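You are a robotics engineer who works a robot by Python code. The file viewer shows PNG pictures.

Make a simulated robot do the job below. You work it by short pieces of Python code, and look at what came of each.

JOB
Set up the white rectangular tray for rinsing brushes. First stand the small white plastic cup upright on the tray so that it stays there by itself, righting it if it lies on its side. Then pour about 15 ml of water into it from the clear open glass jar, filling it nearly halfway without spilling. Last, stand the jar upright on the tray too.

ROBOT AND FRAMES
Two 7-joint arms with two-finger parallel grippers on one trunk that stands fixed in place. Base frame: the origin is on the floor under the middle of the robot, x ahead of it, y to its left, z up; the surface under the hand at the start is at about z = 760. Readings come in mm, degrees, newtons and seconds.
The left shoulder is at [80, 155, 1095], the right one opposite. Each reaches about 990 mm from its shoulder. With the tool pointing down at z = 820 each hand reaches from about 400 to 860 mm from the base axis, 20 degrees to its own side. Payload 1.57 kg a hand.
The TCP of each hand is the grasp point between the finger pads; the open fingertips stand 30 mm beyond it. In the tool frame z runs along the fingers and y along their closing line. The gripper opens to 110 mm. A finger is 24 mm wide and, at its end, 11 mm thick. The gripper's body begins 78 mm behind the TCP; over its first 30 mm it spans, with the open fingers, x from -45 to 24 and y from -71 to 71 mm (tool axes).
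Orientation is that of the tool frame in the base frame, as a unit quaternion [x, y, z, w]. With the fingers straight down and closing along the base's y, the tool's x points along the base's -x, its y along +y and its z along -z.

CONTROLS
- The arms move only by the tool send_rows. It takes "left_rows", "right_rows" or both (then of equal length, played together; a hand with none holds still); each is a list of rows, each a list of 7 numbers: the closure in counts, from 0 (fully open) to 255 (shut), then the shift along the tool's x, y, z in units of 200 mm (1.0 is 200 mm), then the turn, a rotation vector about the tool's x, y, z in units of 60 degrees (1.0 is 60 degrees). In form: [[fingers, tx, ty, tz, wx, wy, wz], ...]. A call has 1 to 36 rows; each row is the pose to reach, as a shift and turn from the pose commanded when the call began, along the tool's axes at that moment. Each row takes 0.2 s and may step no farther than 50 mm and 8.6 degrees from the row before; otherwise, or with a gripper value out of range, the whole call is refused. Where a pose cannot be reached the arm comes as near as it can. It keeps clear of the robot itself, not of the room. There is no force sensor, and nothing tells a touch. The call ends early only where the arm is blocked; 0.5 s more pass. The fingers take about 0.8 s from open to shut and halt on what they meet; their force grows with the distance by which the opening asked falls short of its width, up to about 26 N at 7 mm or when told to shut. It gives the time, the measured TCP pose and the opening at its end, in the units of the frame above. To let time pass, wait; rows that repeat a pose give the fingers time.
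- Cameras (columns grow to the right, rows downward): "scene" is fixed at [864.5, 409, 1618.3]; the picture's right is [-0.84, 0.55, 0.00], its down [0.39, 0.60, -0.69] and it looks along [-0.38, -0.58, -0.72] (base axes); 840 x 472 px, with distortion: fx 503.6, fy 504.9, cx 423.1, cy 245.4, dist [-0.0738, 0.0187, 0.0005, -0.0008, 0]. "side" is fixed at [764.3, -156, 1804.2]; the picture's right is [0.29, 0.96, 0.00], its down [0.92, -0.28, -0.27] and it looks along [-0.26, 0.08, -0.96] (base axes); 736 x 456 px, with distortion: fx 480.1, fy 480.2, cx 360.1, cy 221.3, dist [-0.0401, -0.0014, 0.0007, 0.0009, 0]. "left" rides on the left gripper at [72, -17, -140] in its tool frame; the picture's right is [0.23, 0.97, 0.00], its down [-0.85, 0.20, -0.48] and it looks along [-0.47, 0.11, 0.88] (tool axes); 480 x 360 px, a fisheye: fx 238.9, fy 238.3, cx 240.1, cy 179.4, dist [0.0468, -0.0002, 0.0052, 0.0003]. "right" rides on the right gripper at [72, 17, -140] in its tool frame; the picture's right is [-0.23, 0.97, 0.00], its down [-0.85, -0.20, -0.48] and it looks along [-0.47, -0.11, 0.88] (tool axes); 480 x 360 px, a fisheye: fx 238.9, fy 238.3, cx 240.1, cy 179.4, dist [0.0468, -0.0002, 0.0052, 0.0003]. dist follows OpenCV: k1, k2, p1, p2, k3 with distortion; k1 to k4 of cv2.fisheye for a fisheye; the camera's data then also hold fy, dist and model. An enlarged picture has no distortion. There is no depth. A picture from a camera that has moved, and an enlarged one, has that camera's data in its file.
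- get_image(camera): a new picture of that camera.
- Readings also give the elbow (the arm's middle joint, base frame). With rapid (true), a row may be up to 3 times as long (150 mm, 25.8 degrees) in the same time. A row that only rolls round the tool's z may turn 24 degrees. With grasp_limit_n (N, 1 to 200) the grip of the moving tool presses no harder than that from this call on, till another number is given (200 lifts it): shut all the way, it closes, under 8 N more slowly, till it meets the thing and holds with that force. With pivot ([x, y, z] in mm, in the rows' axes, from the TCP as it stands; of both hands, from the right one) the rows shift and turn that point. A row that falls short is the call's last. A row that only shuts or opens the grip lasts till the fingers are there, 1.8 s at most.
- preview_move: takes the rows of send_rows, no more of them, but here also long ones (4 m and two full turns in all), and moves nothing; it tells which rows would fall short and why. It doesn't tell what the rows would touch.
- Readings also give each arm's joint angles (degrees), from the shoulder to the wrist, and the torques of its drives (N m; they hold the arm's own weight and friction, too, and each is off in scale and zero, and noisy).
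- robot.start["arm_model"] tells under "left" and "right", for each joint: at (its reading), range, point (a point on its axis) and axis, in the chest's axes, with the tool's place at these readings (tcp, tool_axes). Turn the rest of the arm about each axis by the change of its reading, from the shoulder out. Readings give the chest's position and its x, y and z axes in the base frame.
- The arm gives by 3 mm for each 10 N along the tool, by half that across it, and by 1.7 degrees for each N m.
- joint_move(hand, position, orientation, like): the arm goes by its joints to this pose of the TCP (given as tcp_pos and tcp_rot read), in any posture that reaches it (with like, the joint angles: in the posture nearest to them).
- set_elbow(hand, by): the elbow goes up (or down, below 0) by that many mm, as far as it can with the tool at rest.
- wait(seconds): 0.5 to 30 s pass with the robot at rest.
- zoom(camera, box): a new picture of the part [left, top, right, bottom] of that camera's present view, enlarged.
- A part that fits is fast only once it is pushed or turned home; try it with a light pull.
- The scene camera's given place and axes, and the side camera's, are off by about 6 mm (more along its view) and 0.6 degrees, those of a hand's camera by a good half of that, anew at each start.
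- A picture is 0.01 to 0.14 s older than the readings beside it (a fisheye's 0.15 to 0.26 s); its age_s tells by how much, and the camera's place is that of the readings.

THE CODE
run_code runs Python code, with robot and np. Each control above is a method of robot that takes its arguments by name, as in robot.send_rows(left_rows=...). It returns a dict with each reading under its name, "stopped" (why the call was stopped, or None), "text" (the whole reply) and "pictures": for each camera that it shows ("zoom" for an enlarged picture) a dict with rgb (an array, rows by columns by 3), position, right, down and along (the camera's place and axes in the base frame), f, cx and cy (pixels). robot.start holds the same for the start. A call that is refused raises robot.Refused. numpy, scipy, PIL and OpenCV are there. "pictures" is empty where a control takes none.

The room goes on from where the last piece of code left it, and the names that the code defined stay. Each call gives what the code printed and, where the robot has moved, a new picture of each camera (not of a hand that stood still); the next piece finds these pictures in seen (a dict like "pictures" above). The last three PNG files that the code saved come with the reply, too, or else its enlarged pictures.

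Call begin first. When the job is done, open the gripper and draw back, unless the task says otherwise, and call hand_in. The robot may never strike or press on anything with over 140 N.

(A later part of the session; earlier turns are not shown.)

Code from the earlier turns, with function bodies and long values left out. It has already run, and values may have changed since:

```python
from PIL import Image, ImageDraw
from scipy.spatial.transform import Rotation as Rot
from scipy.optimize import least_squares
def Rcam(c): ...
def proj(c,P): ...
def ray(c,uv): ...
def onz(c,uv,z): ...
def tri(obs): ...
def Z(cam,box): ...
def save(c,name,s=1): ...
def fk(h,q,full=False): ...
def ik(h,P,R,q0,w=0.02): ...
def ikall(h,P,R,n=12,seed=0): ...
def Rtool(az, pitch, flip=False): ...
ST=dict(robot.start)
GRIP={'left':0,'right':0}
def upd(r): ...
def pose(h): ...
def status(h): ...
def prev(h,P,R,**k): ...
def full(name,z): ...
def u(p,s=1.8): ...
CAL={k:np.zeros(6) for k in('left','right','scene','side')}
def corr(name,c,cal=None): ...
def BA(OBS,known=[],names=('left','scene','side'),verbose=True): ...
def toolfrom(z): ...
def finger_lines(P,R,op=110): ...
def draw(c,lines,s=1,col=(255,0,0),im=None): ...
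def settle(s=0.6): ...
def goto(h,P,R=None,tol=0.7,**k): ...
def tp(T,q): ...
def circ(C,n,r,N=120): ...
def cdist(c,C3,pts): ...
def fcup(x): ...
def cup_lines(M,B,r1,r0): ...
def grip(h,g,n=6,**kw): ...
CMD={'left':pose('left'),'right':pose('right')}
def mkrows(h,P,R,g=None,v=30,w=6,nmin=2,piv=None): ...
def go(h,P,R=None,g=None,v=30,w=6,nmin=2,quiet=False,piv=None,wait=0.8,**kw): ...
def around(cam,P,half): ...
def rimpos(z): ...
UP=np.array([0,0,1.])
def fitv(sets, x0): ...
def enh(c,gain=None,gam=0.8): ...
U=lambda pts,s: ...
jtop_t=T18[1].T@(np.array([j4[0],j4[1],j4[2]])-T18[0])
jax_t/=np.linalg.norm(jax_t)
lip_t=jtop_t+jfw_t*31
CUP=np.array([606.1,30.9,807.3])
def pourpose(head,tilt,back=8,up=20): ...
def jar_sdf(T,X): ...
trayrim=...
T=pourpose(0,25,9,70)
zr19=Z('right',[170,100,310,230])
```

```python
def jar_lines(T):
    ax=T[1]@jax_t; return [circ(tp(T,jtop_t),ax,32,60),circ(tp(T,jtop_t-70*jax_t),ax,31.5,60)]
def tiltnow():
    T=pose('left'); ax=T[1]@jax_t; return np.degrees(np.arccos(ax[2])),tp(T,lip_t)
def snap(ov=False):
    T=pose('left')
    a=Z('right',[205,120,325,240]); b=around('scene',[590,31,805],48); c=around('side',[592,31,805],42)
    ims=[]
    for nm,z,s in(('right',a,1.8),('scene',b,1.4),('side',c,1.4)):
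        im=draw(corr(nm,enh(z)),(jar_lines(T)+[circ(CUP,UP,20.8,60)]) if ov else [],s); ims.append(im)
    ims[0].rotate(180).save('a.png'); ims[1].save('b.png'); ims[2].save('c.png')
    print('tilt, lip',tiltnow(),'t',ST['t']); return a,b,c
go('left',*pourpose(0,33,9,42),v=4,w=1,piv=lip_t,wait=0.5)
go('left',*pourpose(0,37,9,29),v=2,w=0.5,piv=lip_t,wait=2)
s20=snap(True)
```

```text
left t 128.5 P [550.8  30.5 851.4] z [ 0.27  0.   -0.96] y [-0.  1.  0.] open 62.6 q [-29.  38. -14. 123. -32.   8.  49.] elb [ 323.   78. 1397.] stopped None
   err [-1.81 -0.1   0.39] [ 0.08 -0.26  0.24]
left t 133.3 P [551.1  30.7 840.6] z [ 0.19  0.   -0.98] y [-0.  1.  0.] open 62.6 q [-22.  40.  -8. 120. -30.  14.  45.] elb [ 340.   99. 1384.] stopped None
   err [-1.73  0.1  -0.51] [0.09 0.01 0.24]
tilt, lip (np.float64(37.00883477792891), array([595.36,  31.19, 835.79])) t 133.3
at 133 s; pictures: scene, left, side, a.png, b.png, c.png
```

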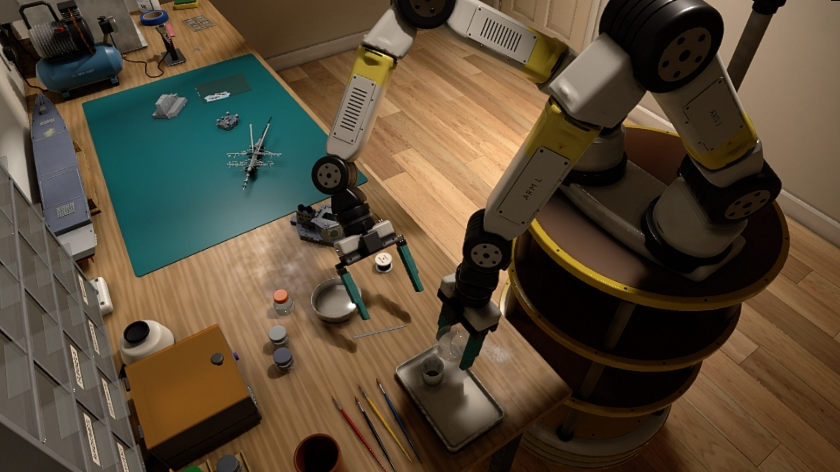

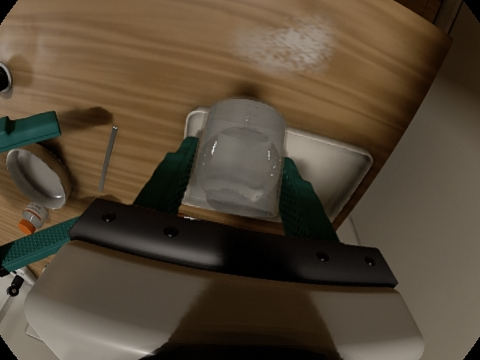

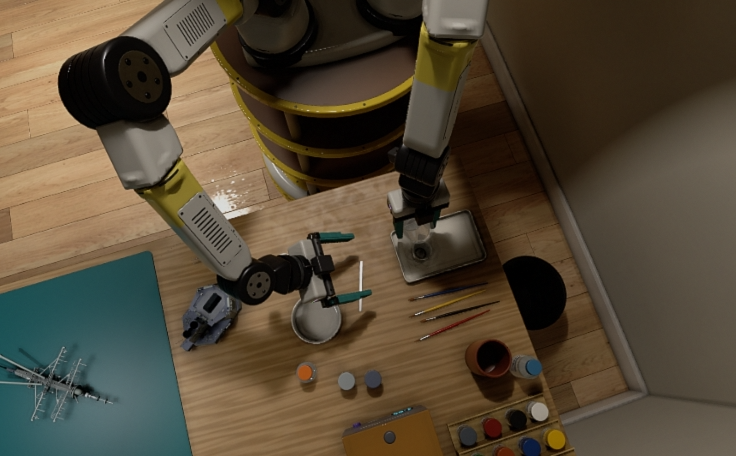

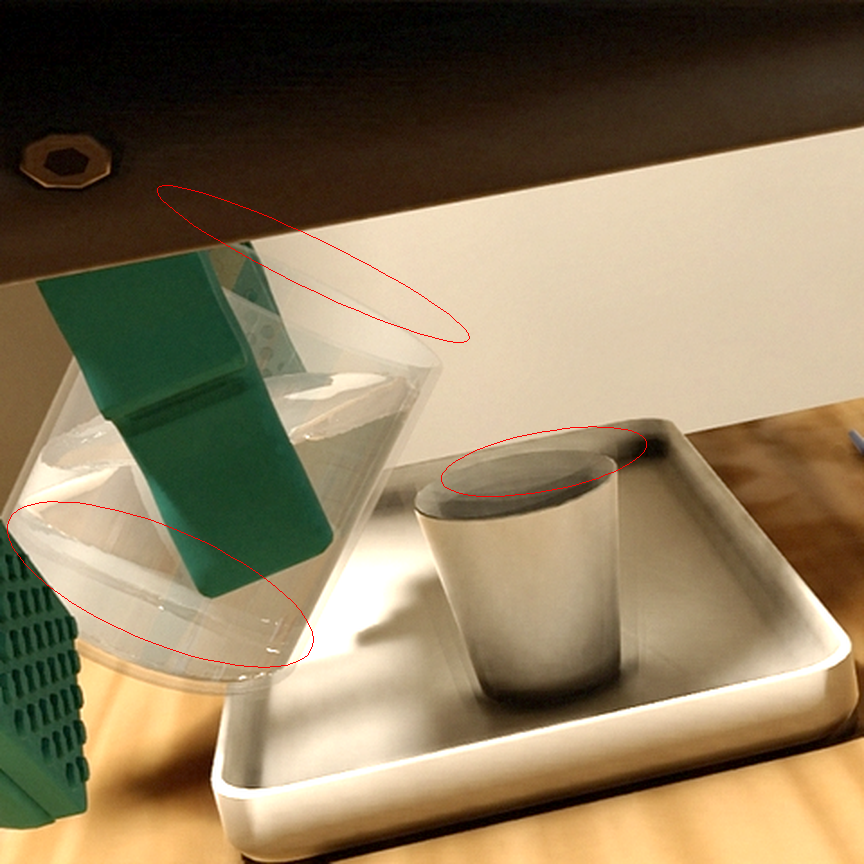

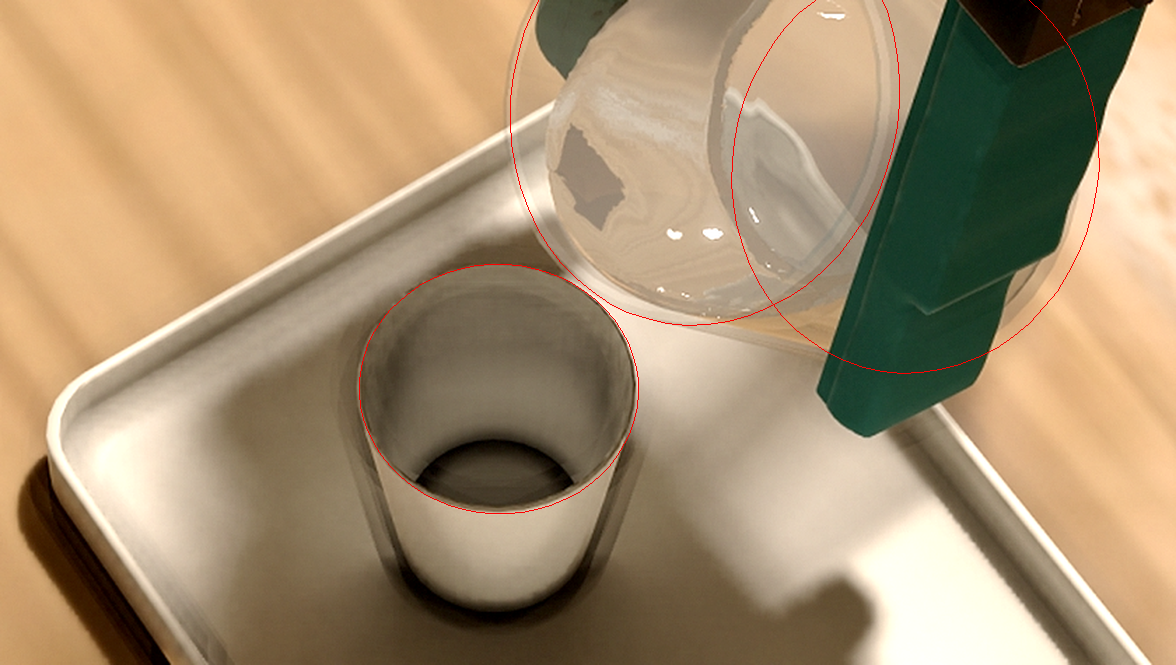

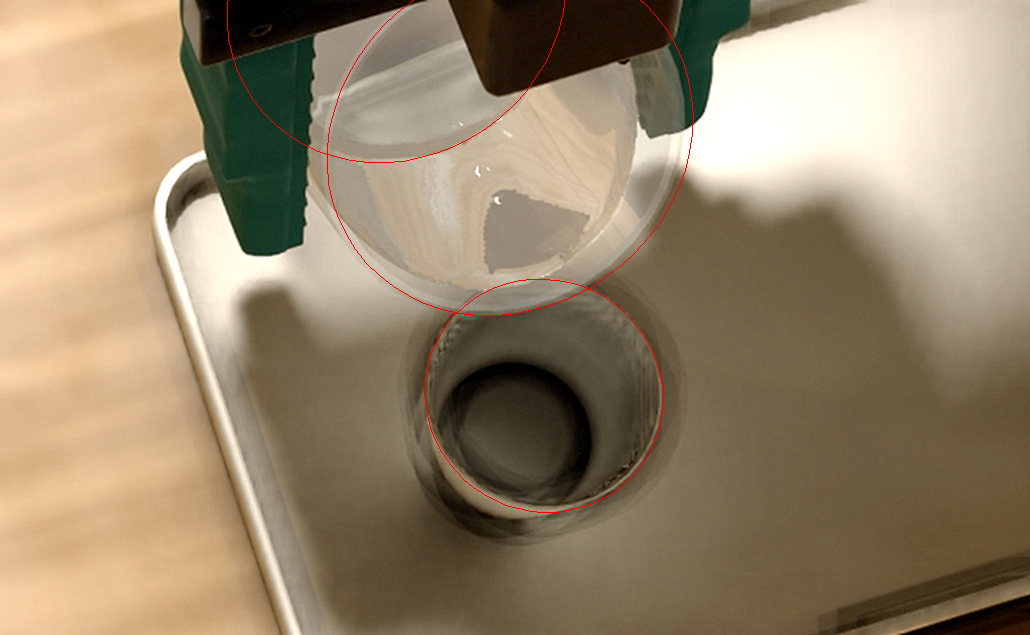

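```python
pts=U([(863-a,863-b) for a,b in[(415,505),(440,472),(500,455),(570,450),(617,464),(590,492),(530,512),(460,520)]],1.8)
def fr(x):
    cal=dict(CAL); cal['right']=np.r_[0,0,0,x[0],x[1],0]; return cdist(corr('right',s20[0],cal),circ(CUP,UP,20.8),pts)
best=min((least_squares(fr,x0) for x0 in[(1,1),(-1,1),(1,-1),(-1,-1)]),key=lambda s:s.cost); print(best.x,best.fun); CAL['right']=np.r_[0,0,0,best.x,0]
T=pourpose(0,40,6,26.5); print(jar_sdf(T,circ(CUP,UP,21)),jar_sdf(T,trayrim))
go('left',*T,v=1,w=0.35,piv=lip_t,wait=2)
s21=snap(False)
```

```text
[0.8  0.99] [-0.33  0.66  0.24 -0.27 -0.05  0.16  0.26  0.33]
4.547187668989544 8.162877219767267
left t 138.4 P [555.6  29.4 841.9] z [ 0.14  0.01 -0.99] y [-0.01  1.    0.01] open 62.6 q [-19.  40.  -4. 117. -28.  20.  42.] elb [ 350.  110. 1379.] stopped None
   err [-0.55 -1.2   0.98] [ 0.44 -0.12  0.26]
tilt, lip (np.float64(39.88492245728007), array([599.57,  29.95, 834.87])) t 138.4
at 138 s; pictures: scene, left, side, a.png, b.png, c.png
```

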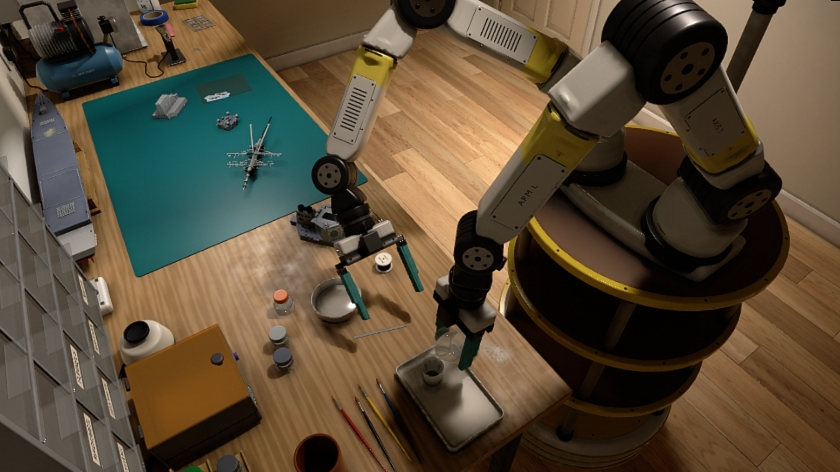

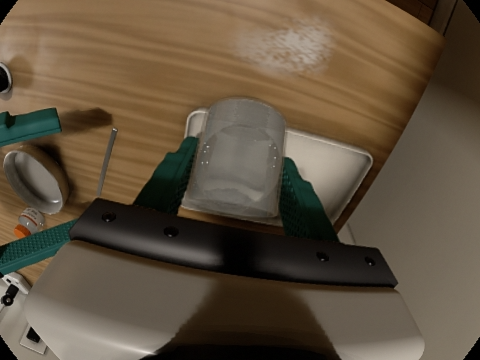

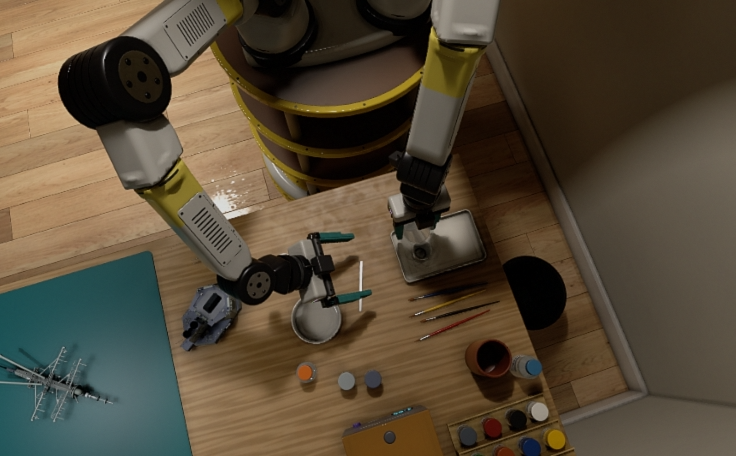

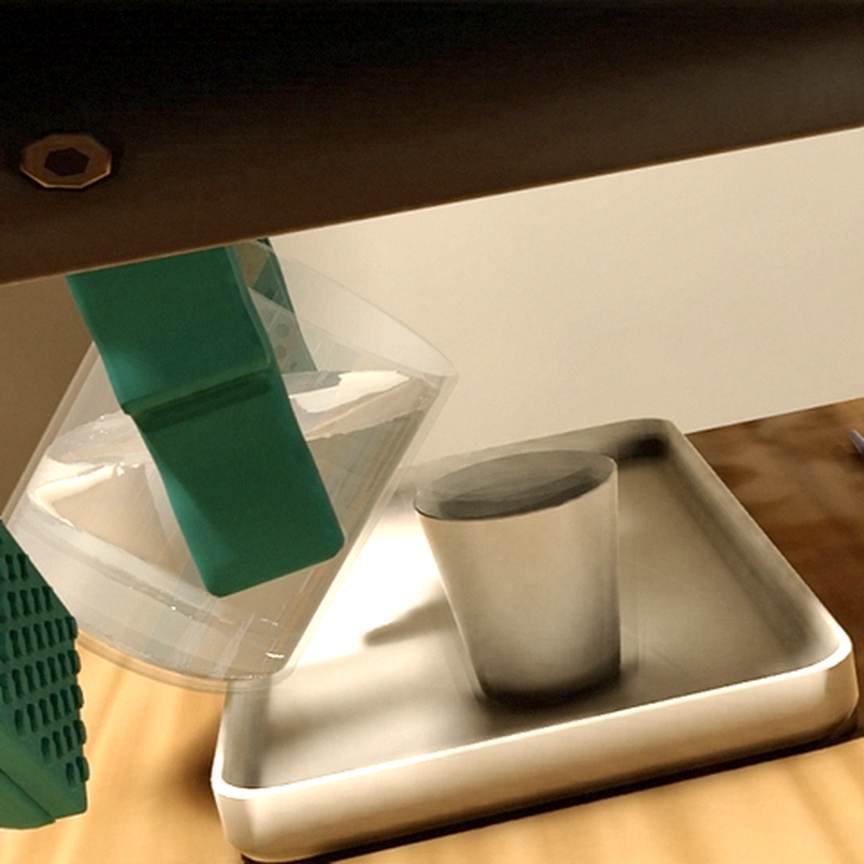

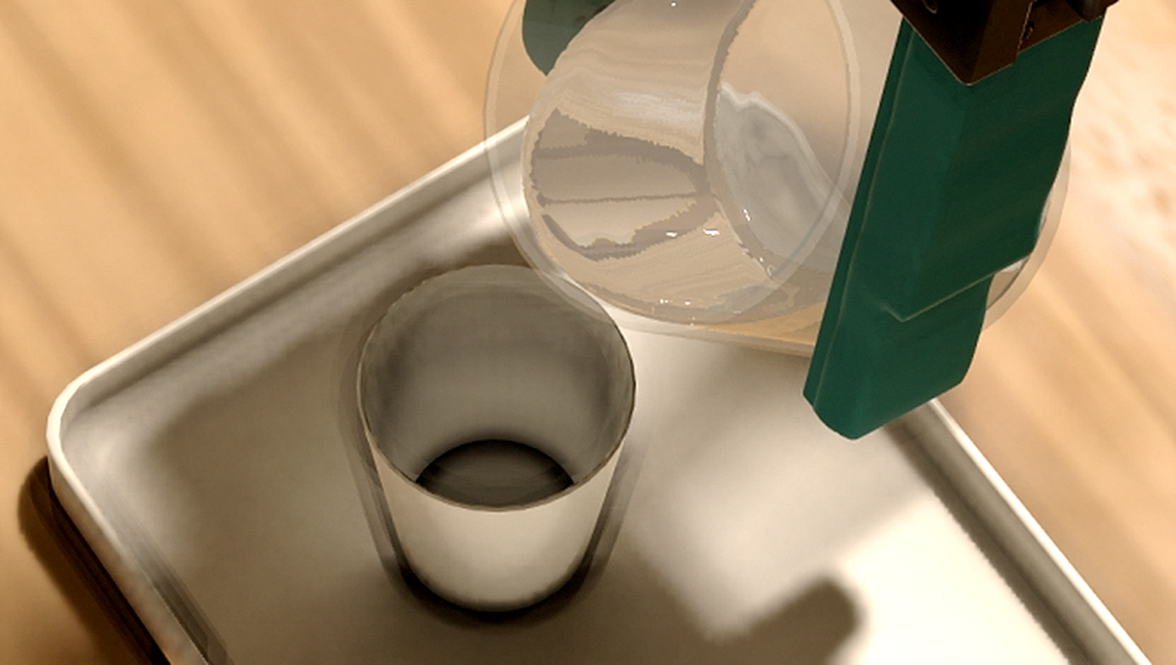

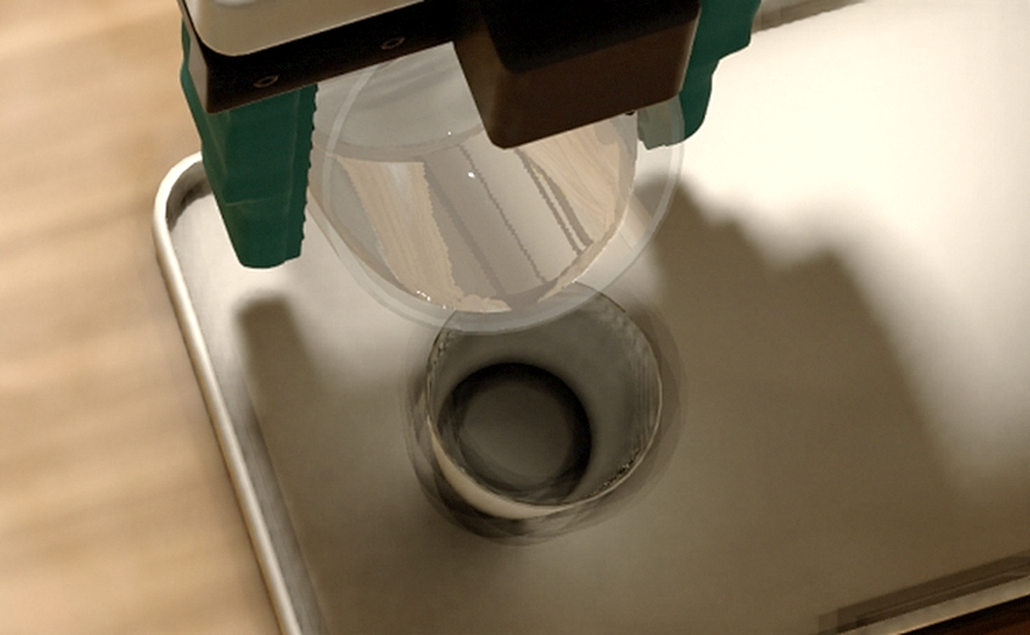

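```python
def burst(n=4,box=[240,135,290,200],name='a.png'):
    ims=[]
    for i in range(n):
        z=Z('right',box); ims.append(np.rot90(enh(z,gain=1.7,gam=0.9)['rgb'],2))
        if i<n-1: settle(0.5)
    return ims
def step(tilt,back,up,w=0.35,n=4):
    T=pourpose(0,tilt,back,up); print('clear',jar_sdf(T,circ(CUP,UP,21)).round(1),jar_sdf(T,trayrim).round(1))
    go('left',*T,v=1,w=w,piv=lip_t,wait=0)
    ims=burst(n); settle(1.0); s=snap(False)
    Image.fromarray(np.concatenate([np.concatenate(ims[:2],1),np.concatenate(ims[2:4],1)],0)).save('a.png')
    return s
s22=step(42.5,6.5,24.5)
```

```text
clear 4.9 6.6
left t 140.8 P [554.8  30.1 840.8] z [ 0.11  0.01 -0.99] y [-0.    1.    0.01] open 62.6 q [-16.  41.  -1. 115. -27.  23.  40.] elb [ 356.  122. 1374.] stopped None
   err [-1.2  -0.5  -0.03] [ 0.34 -0.43  0.02]
tilt, lip (np.float64(42.07232300527788), array([598.47,  30.47, 832.2 ])) t 143.5
at 143 s; pictures: scene, side, b.png, c.png, a.png
```

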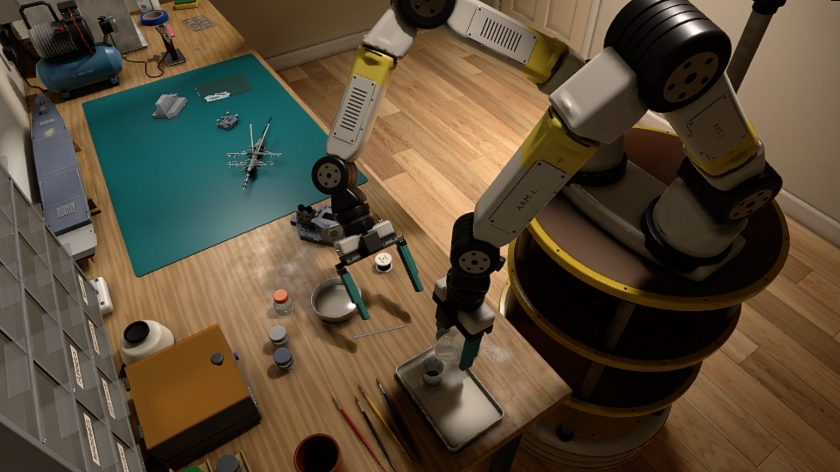

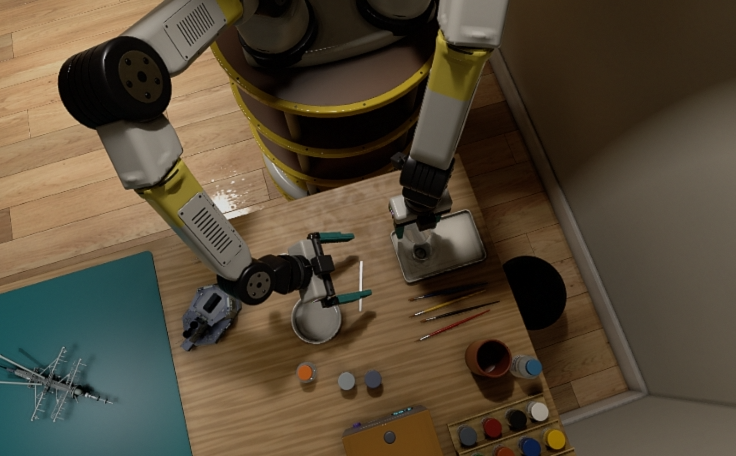

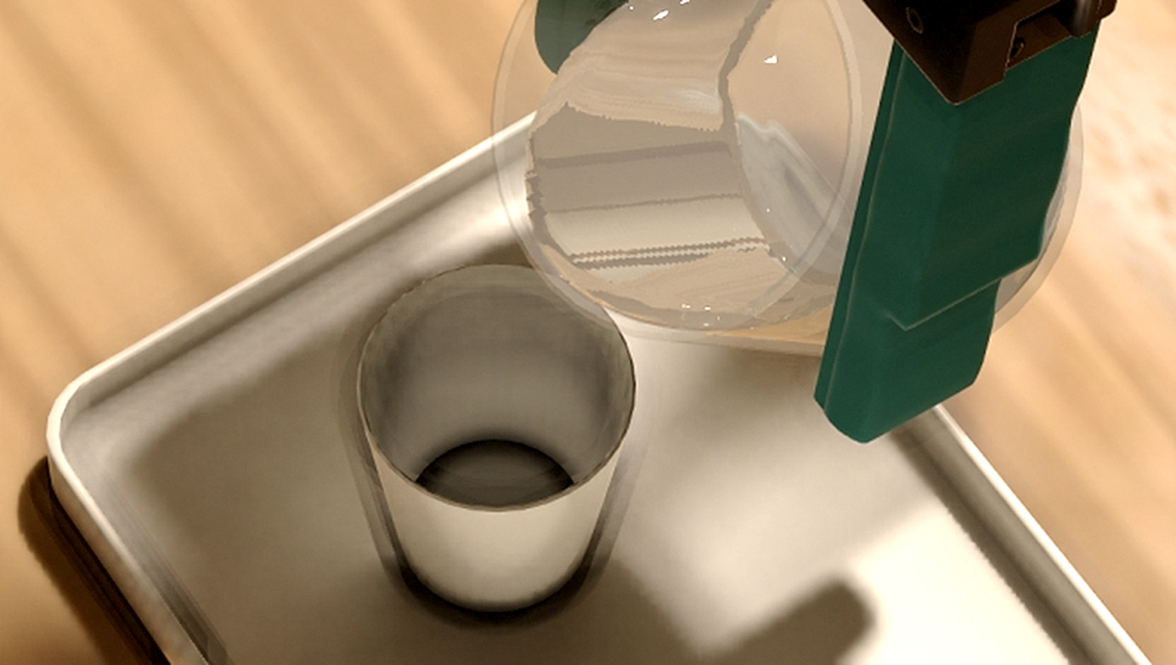

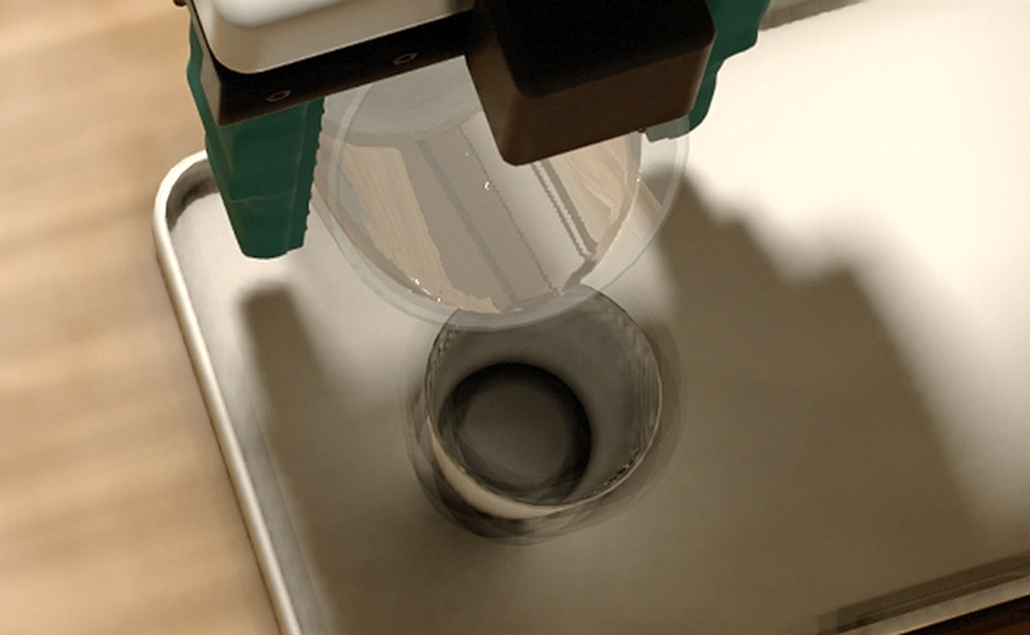

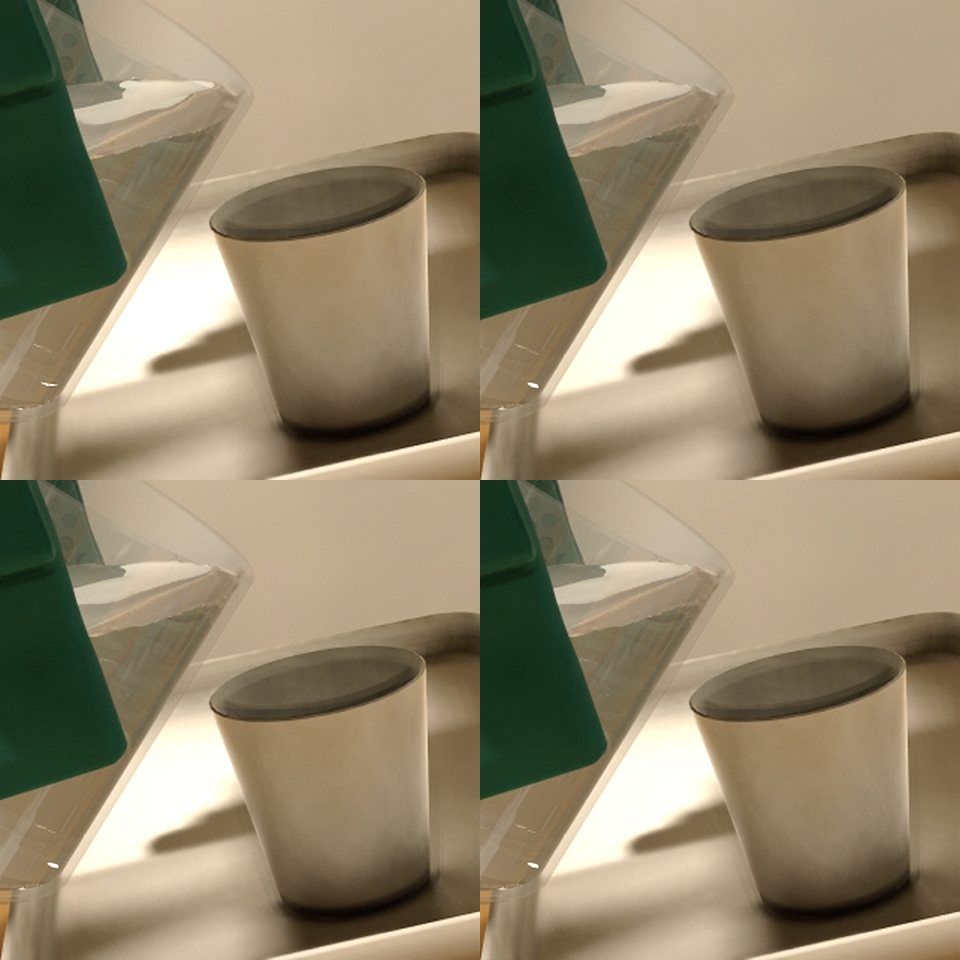

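```python
s23=step(44.2,6,23.5)
```

```text
clear 4.6 6.3
left t 145.2 P [555.5  29.4 842.2] z [ 0.07  0.01 -1.  ] y [0.   1.   0.01] open 62.6 q [-14.  41.   1. 113. -26.  26.  38.] elb [ 361.  126. 1371.] stopped None
   err [-1.29 -1.2   1.08] [ 0.46  0.05 -0.1 ]
tilt, lip (np.float64(44.1337239234202), array([599.03,  29.69, 832.14])) t 148.3
at 149 s; pictures: scene, side, b.png, c.png, a.png
```

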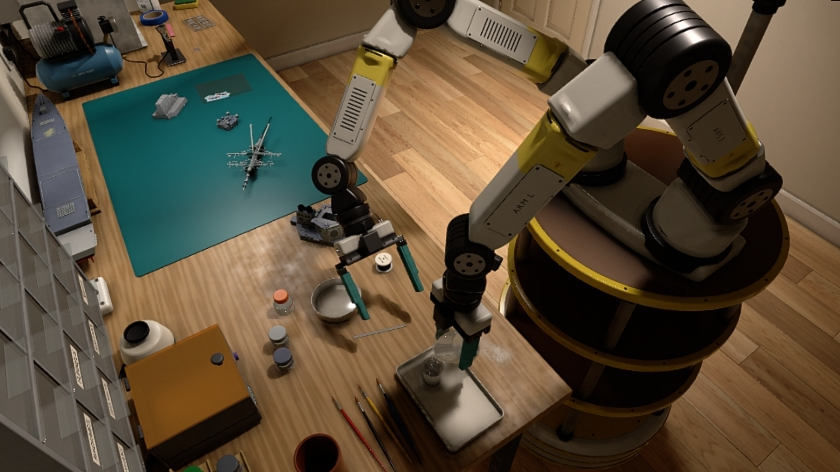

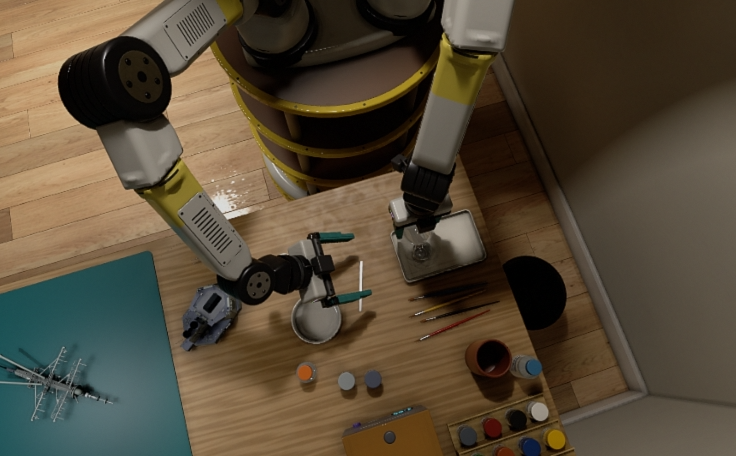

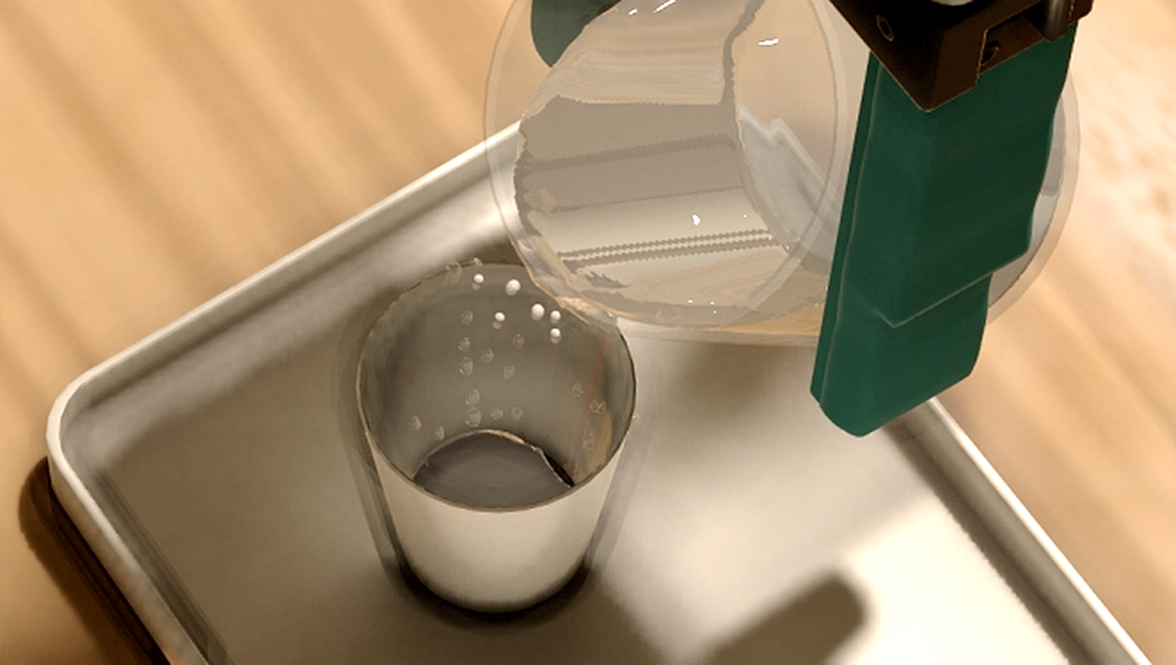

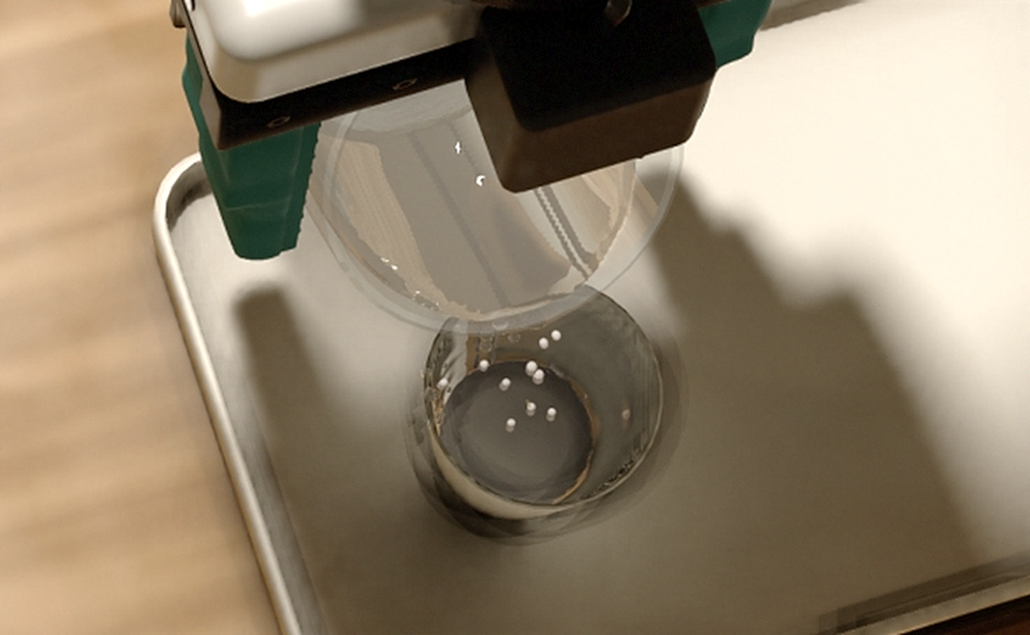

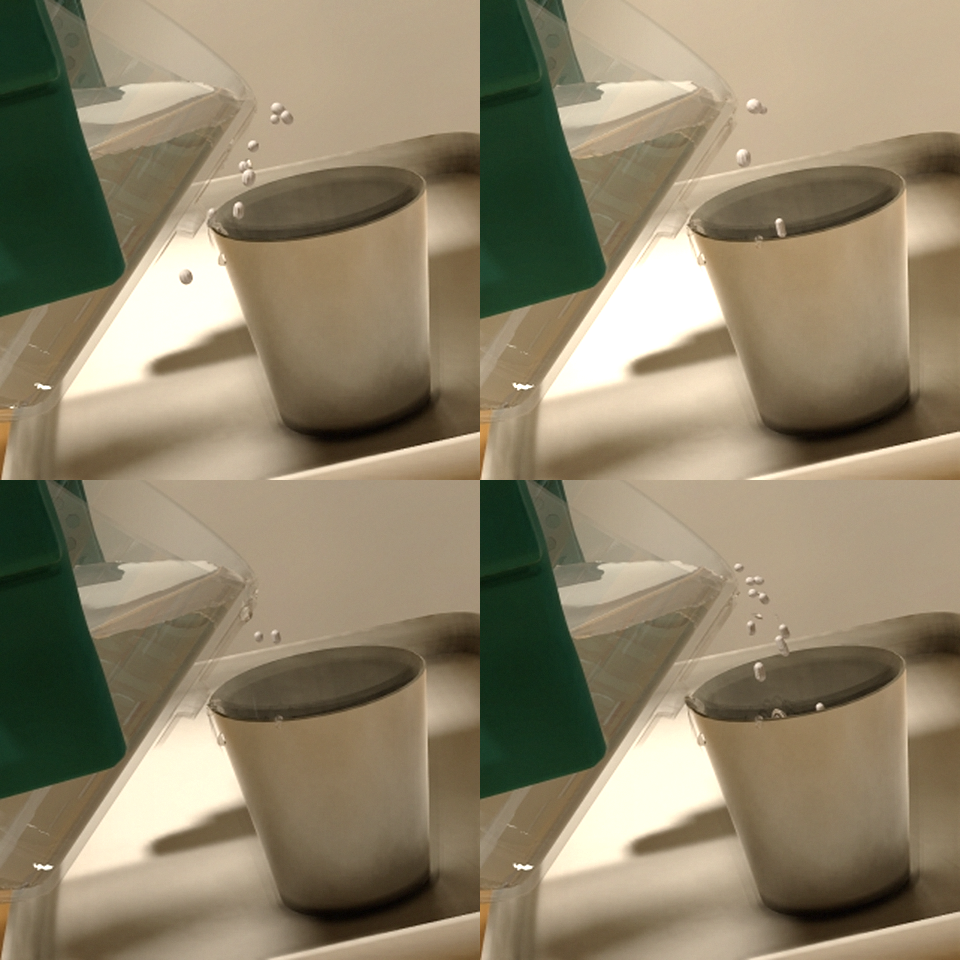

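```python
ZF=766.3
def rin(h): return 14.3+0.138*h
def vol(h): r=rin(h); return np.pi*h/3*(14.3**2+14.3*r+r*r)/1000
from scipy.optimize import brentq
def hv(v): return brentq(lambda h:vol(h)-v,0,45)
def levelpic(name='b.png'):
    z=around('scene',[604,31,790],32); c=corr('scene',enh(z)); im=draw(c,[],1.5); d=ImageDraw.Draw(im)
    az=np.arctan2(409-31,864-606)+np.pi
    for v,col in((5,'cyan'),(10,'lime'),(15,'red'),(20,'blue')):
        h=hv(v)
        for a0,a1 in((-1.0,-0.75),(-0.1,0.1),(0.75,1.0)):
            t=az+np.linspace(a0,a1,6); p=(proj(c,np.c_[CUP[0]+rin(h)*np.cos(t),CUP[1]+rin(h)*np.sin(t),np.full(6,ZF+h)])+.5)*1.5-.5
            d.line([tuple(q) for q in p],fill=col)
    im.save(name); return z
_pp=pourpose
def pourpose(head,tilt,back=8,up=20):
    P,R=_pp(head,tilt,back,up); return P+np.array([0,1.8,0]),R
T=pourpose(0,44.5,1.5,27); print(jar_sdf(T,circ(CUP,UP,21)))
go('left',*T,v=3,w=0.4,piv=lip_t,wait=0,nmin=3)
T=pourpose(0,46.5,1.0,25.5); print(jar_sdf(T,circ(CUP,UP,21)))
go('left',*T,v=3,w=0.8,piv=lip_t,wait=0,nmin=3)
ims=burst(4); Image.fromarray(np.concatenate([np.concatenate(ims[:2],1),np.concatenate(ims[2:4],1)],0)).save('a.png')
lv1=levelpic(); c=around('side',[592,31,805],42); save(enh(c),'c.png',1.4); print(tiltnow(),ST['t'])
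```

```text
4.047330704082128
left t 152.1 P [560.6  31.7 845.2] z [ 0.07  0.01 -1.  ] y [-0.    1.    0.01] open 62.6 q [-12.  41.   3. 113. -28.  27.  39.] elb [ 358.  134. 1375.] stopped None
   err [-0.74 -0.7   0.36] [ 0.46 -0.37  0.01]
3.7612778362949584
left t 153.3 P [562.4  32.3 844.5] z [ 0.03  0.   -1.  ] y [0. 1. 0.] open 62.6 q [-11.  42.   5. 110. -26.  31.  37.] elb [ 366.  141. 1369.] stopped None
   err [ 0.17 -0.1  -0.35] [ 0.23 -0.07 -0.11]
(np.float64(46.42689887088187), array([604.98,  32.77, 832.31])) 155.3
at 157 s; pictures: scene, left, side, a.png, b.png, c.png
```

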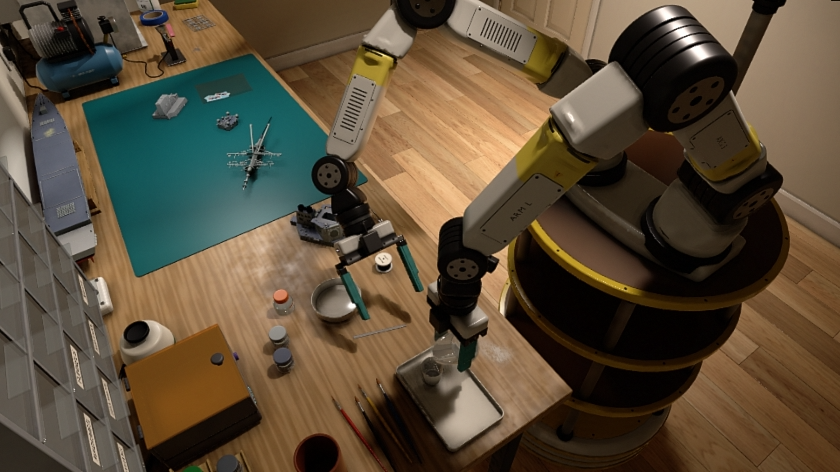

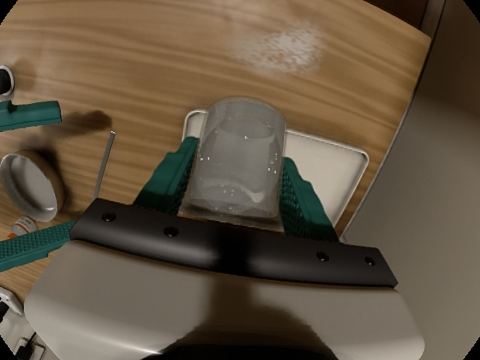

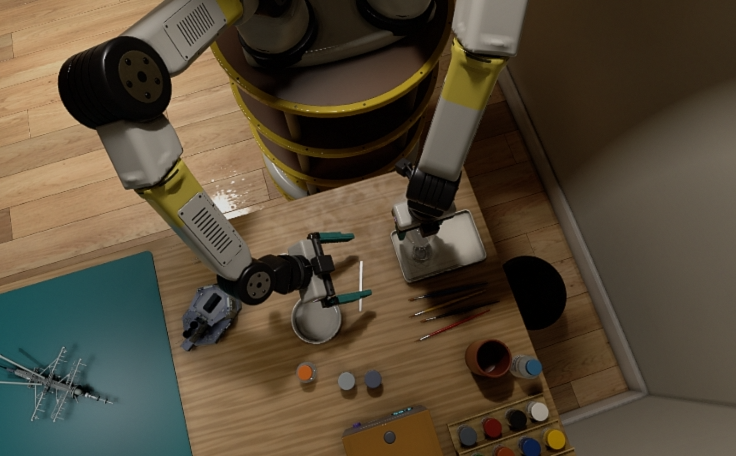

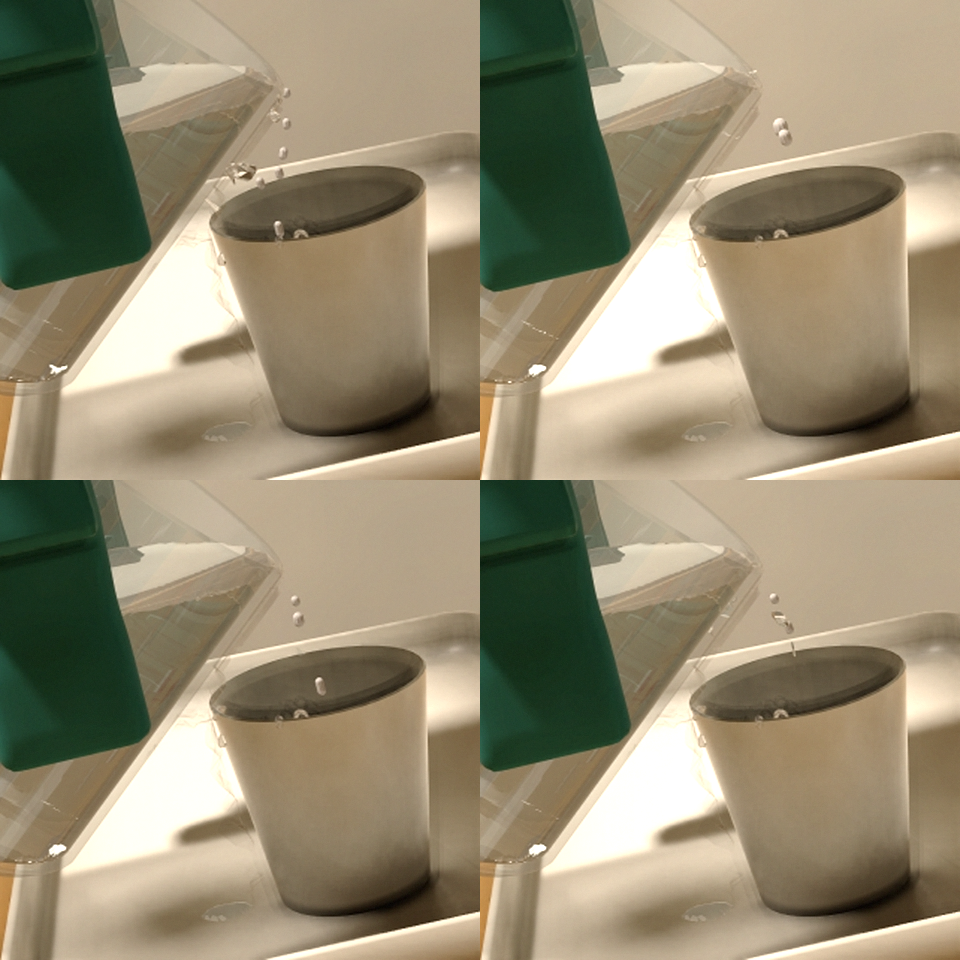

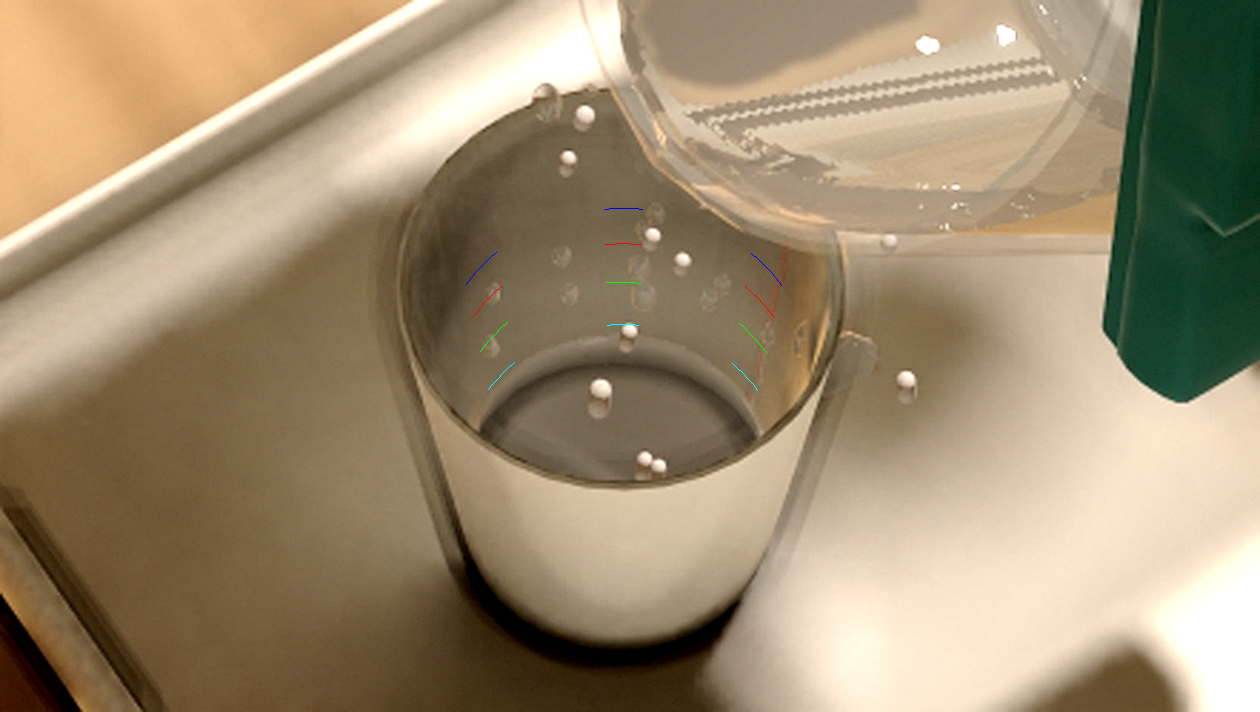

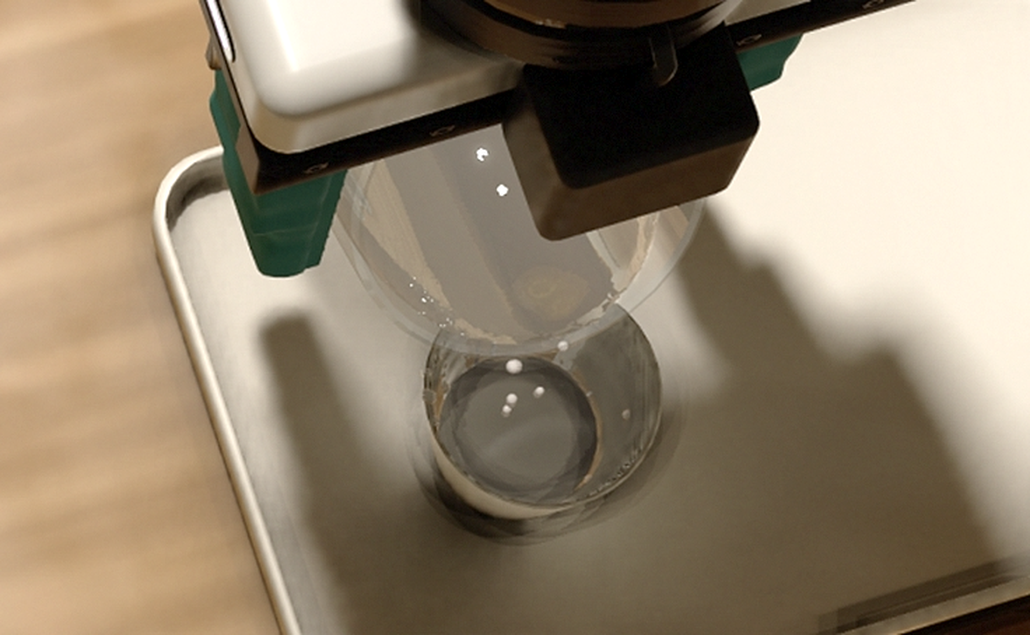

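```python
TA=pourpose(0,47,-3.5,29.3); TB=pourpose(0,49.2,-3.5,27.5); TC=pourpose(0,40,-2,35.5)
print([jar_sdf(T,circ(CUP,UP,21)).round(1) for T in(TA,TB,TC)])
def path(h,poses):
    P0,R0=CMD[h]; rows=[[GRIP[h]]+list(R0.T@(P-P0)/200)+list(np.degrees(Rot.from_matrix(R0.T@R).as_rotvec())/60) for P,R in poses]
    r=upd(robot.send_rows(**{h+'_rows':rows}))
    if r['stopped']: print(r['text']); raise RuntimeError
    CMD[h]=poses[-1]; return r
log=[]
path('left',[pourpose(0,46.6,-0.5,27.8),pourpose(0,46.8,-2.5,29),pourpose(0,47.6,-3.5,28.9),pourpose(0,48.6,-3.5,28),TB]); log.append((ST['t'],tiltnow()))
raw=[]
box=[240,135,290,200]
for i in range(2):
    raw.append(Z('right',box)); raw.append(around('scene',[598,31,795],36)); settle(0.5); log.append((ST['t'],tiltnow()))
path('left',[pourpose(0,47.5,-3.2,29.3),pourpose(0,44.5,-2.7,32),pourpose(0,41.5,-2.2,34.3),TC]); log.append((ST['t'],tiltnow()))
settle(2); log.append((ST['t'],tiltnow()))
for l in log: print(l)
top=np.concatenate([np.rot90(enh(raw[i],gain=1.7,gam=.9)['rgb'],2) for i in(0,2)],1)
bot=np.concatenate([enh(raw[i])['rgb'][:,220:700] for i in(1,3)],1)
Image.fromarray(np.concatenate([top,bot],0)).save('a.png')
lv2=levelpic(); z=Z('right',[225,120,305,200]); Image.fromarray(np.rot90(enh(z)['rgb'],2)).resize((960,960),Image.LANCZOS).save('c.png')
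```

```text
[np.float64(3.8), np.float64(3.8), np.float64(4.2)]
(160.8, (np.float64(49.1762180372266), array([608.85,  31.82, 833.87])))
(161.6, (np.float64(49.06163558723877), array([608.98,  31.92, 834.15])))
(162.3, (np.float64(49.06163558723877), array([608.98,  31.92, 834.15])))
(163.4, (np.float64(40.12064337397629), array([607.14,  31.19, 842.29])))
(165.4, (np.float64(40.12064337397629), array([607.14,  31.39, 842.29])))
at 165 s; pictures: scene, left, side, a.png, b.png, c.png
```

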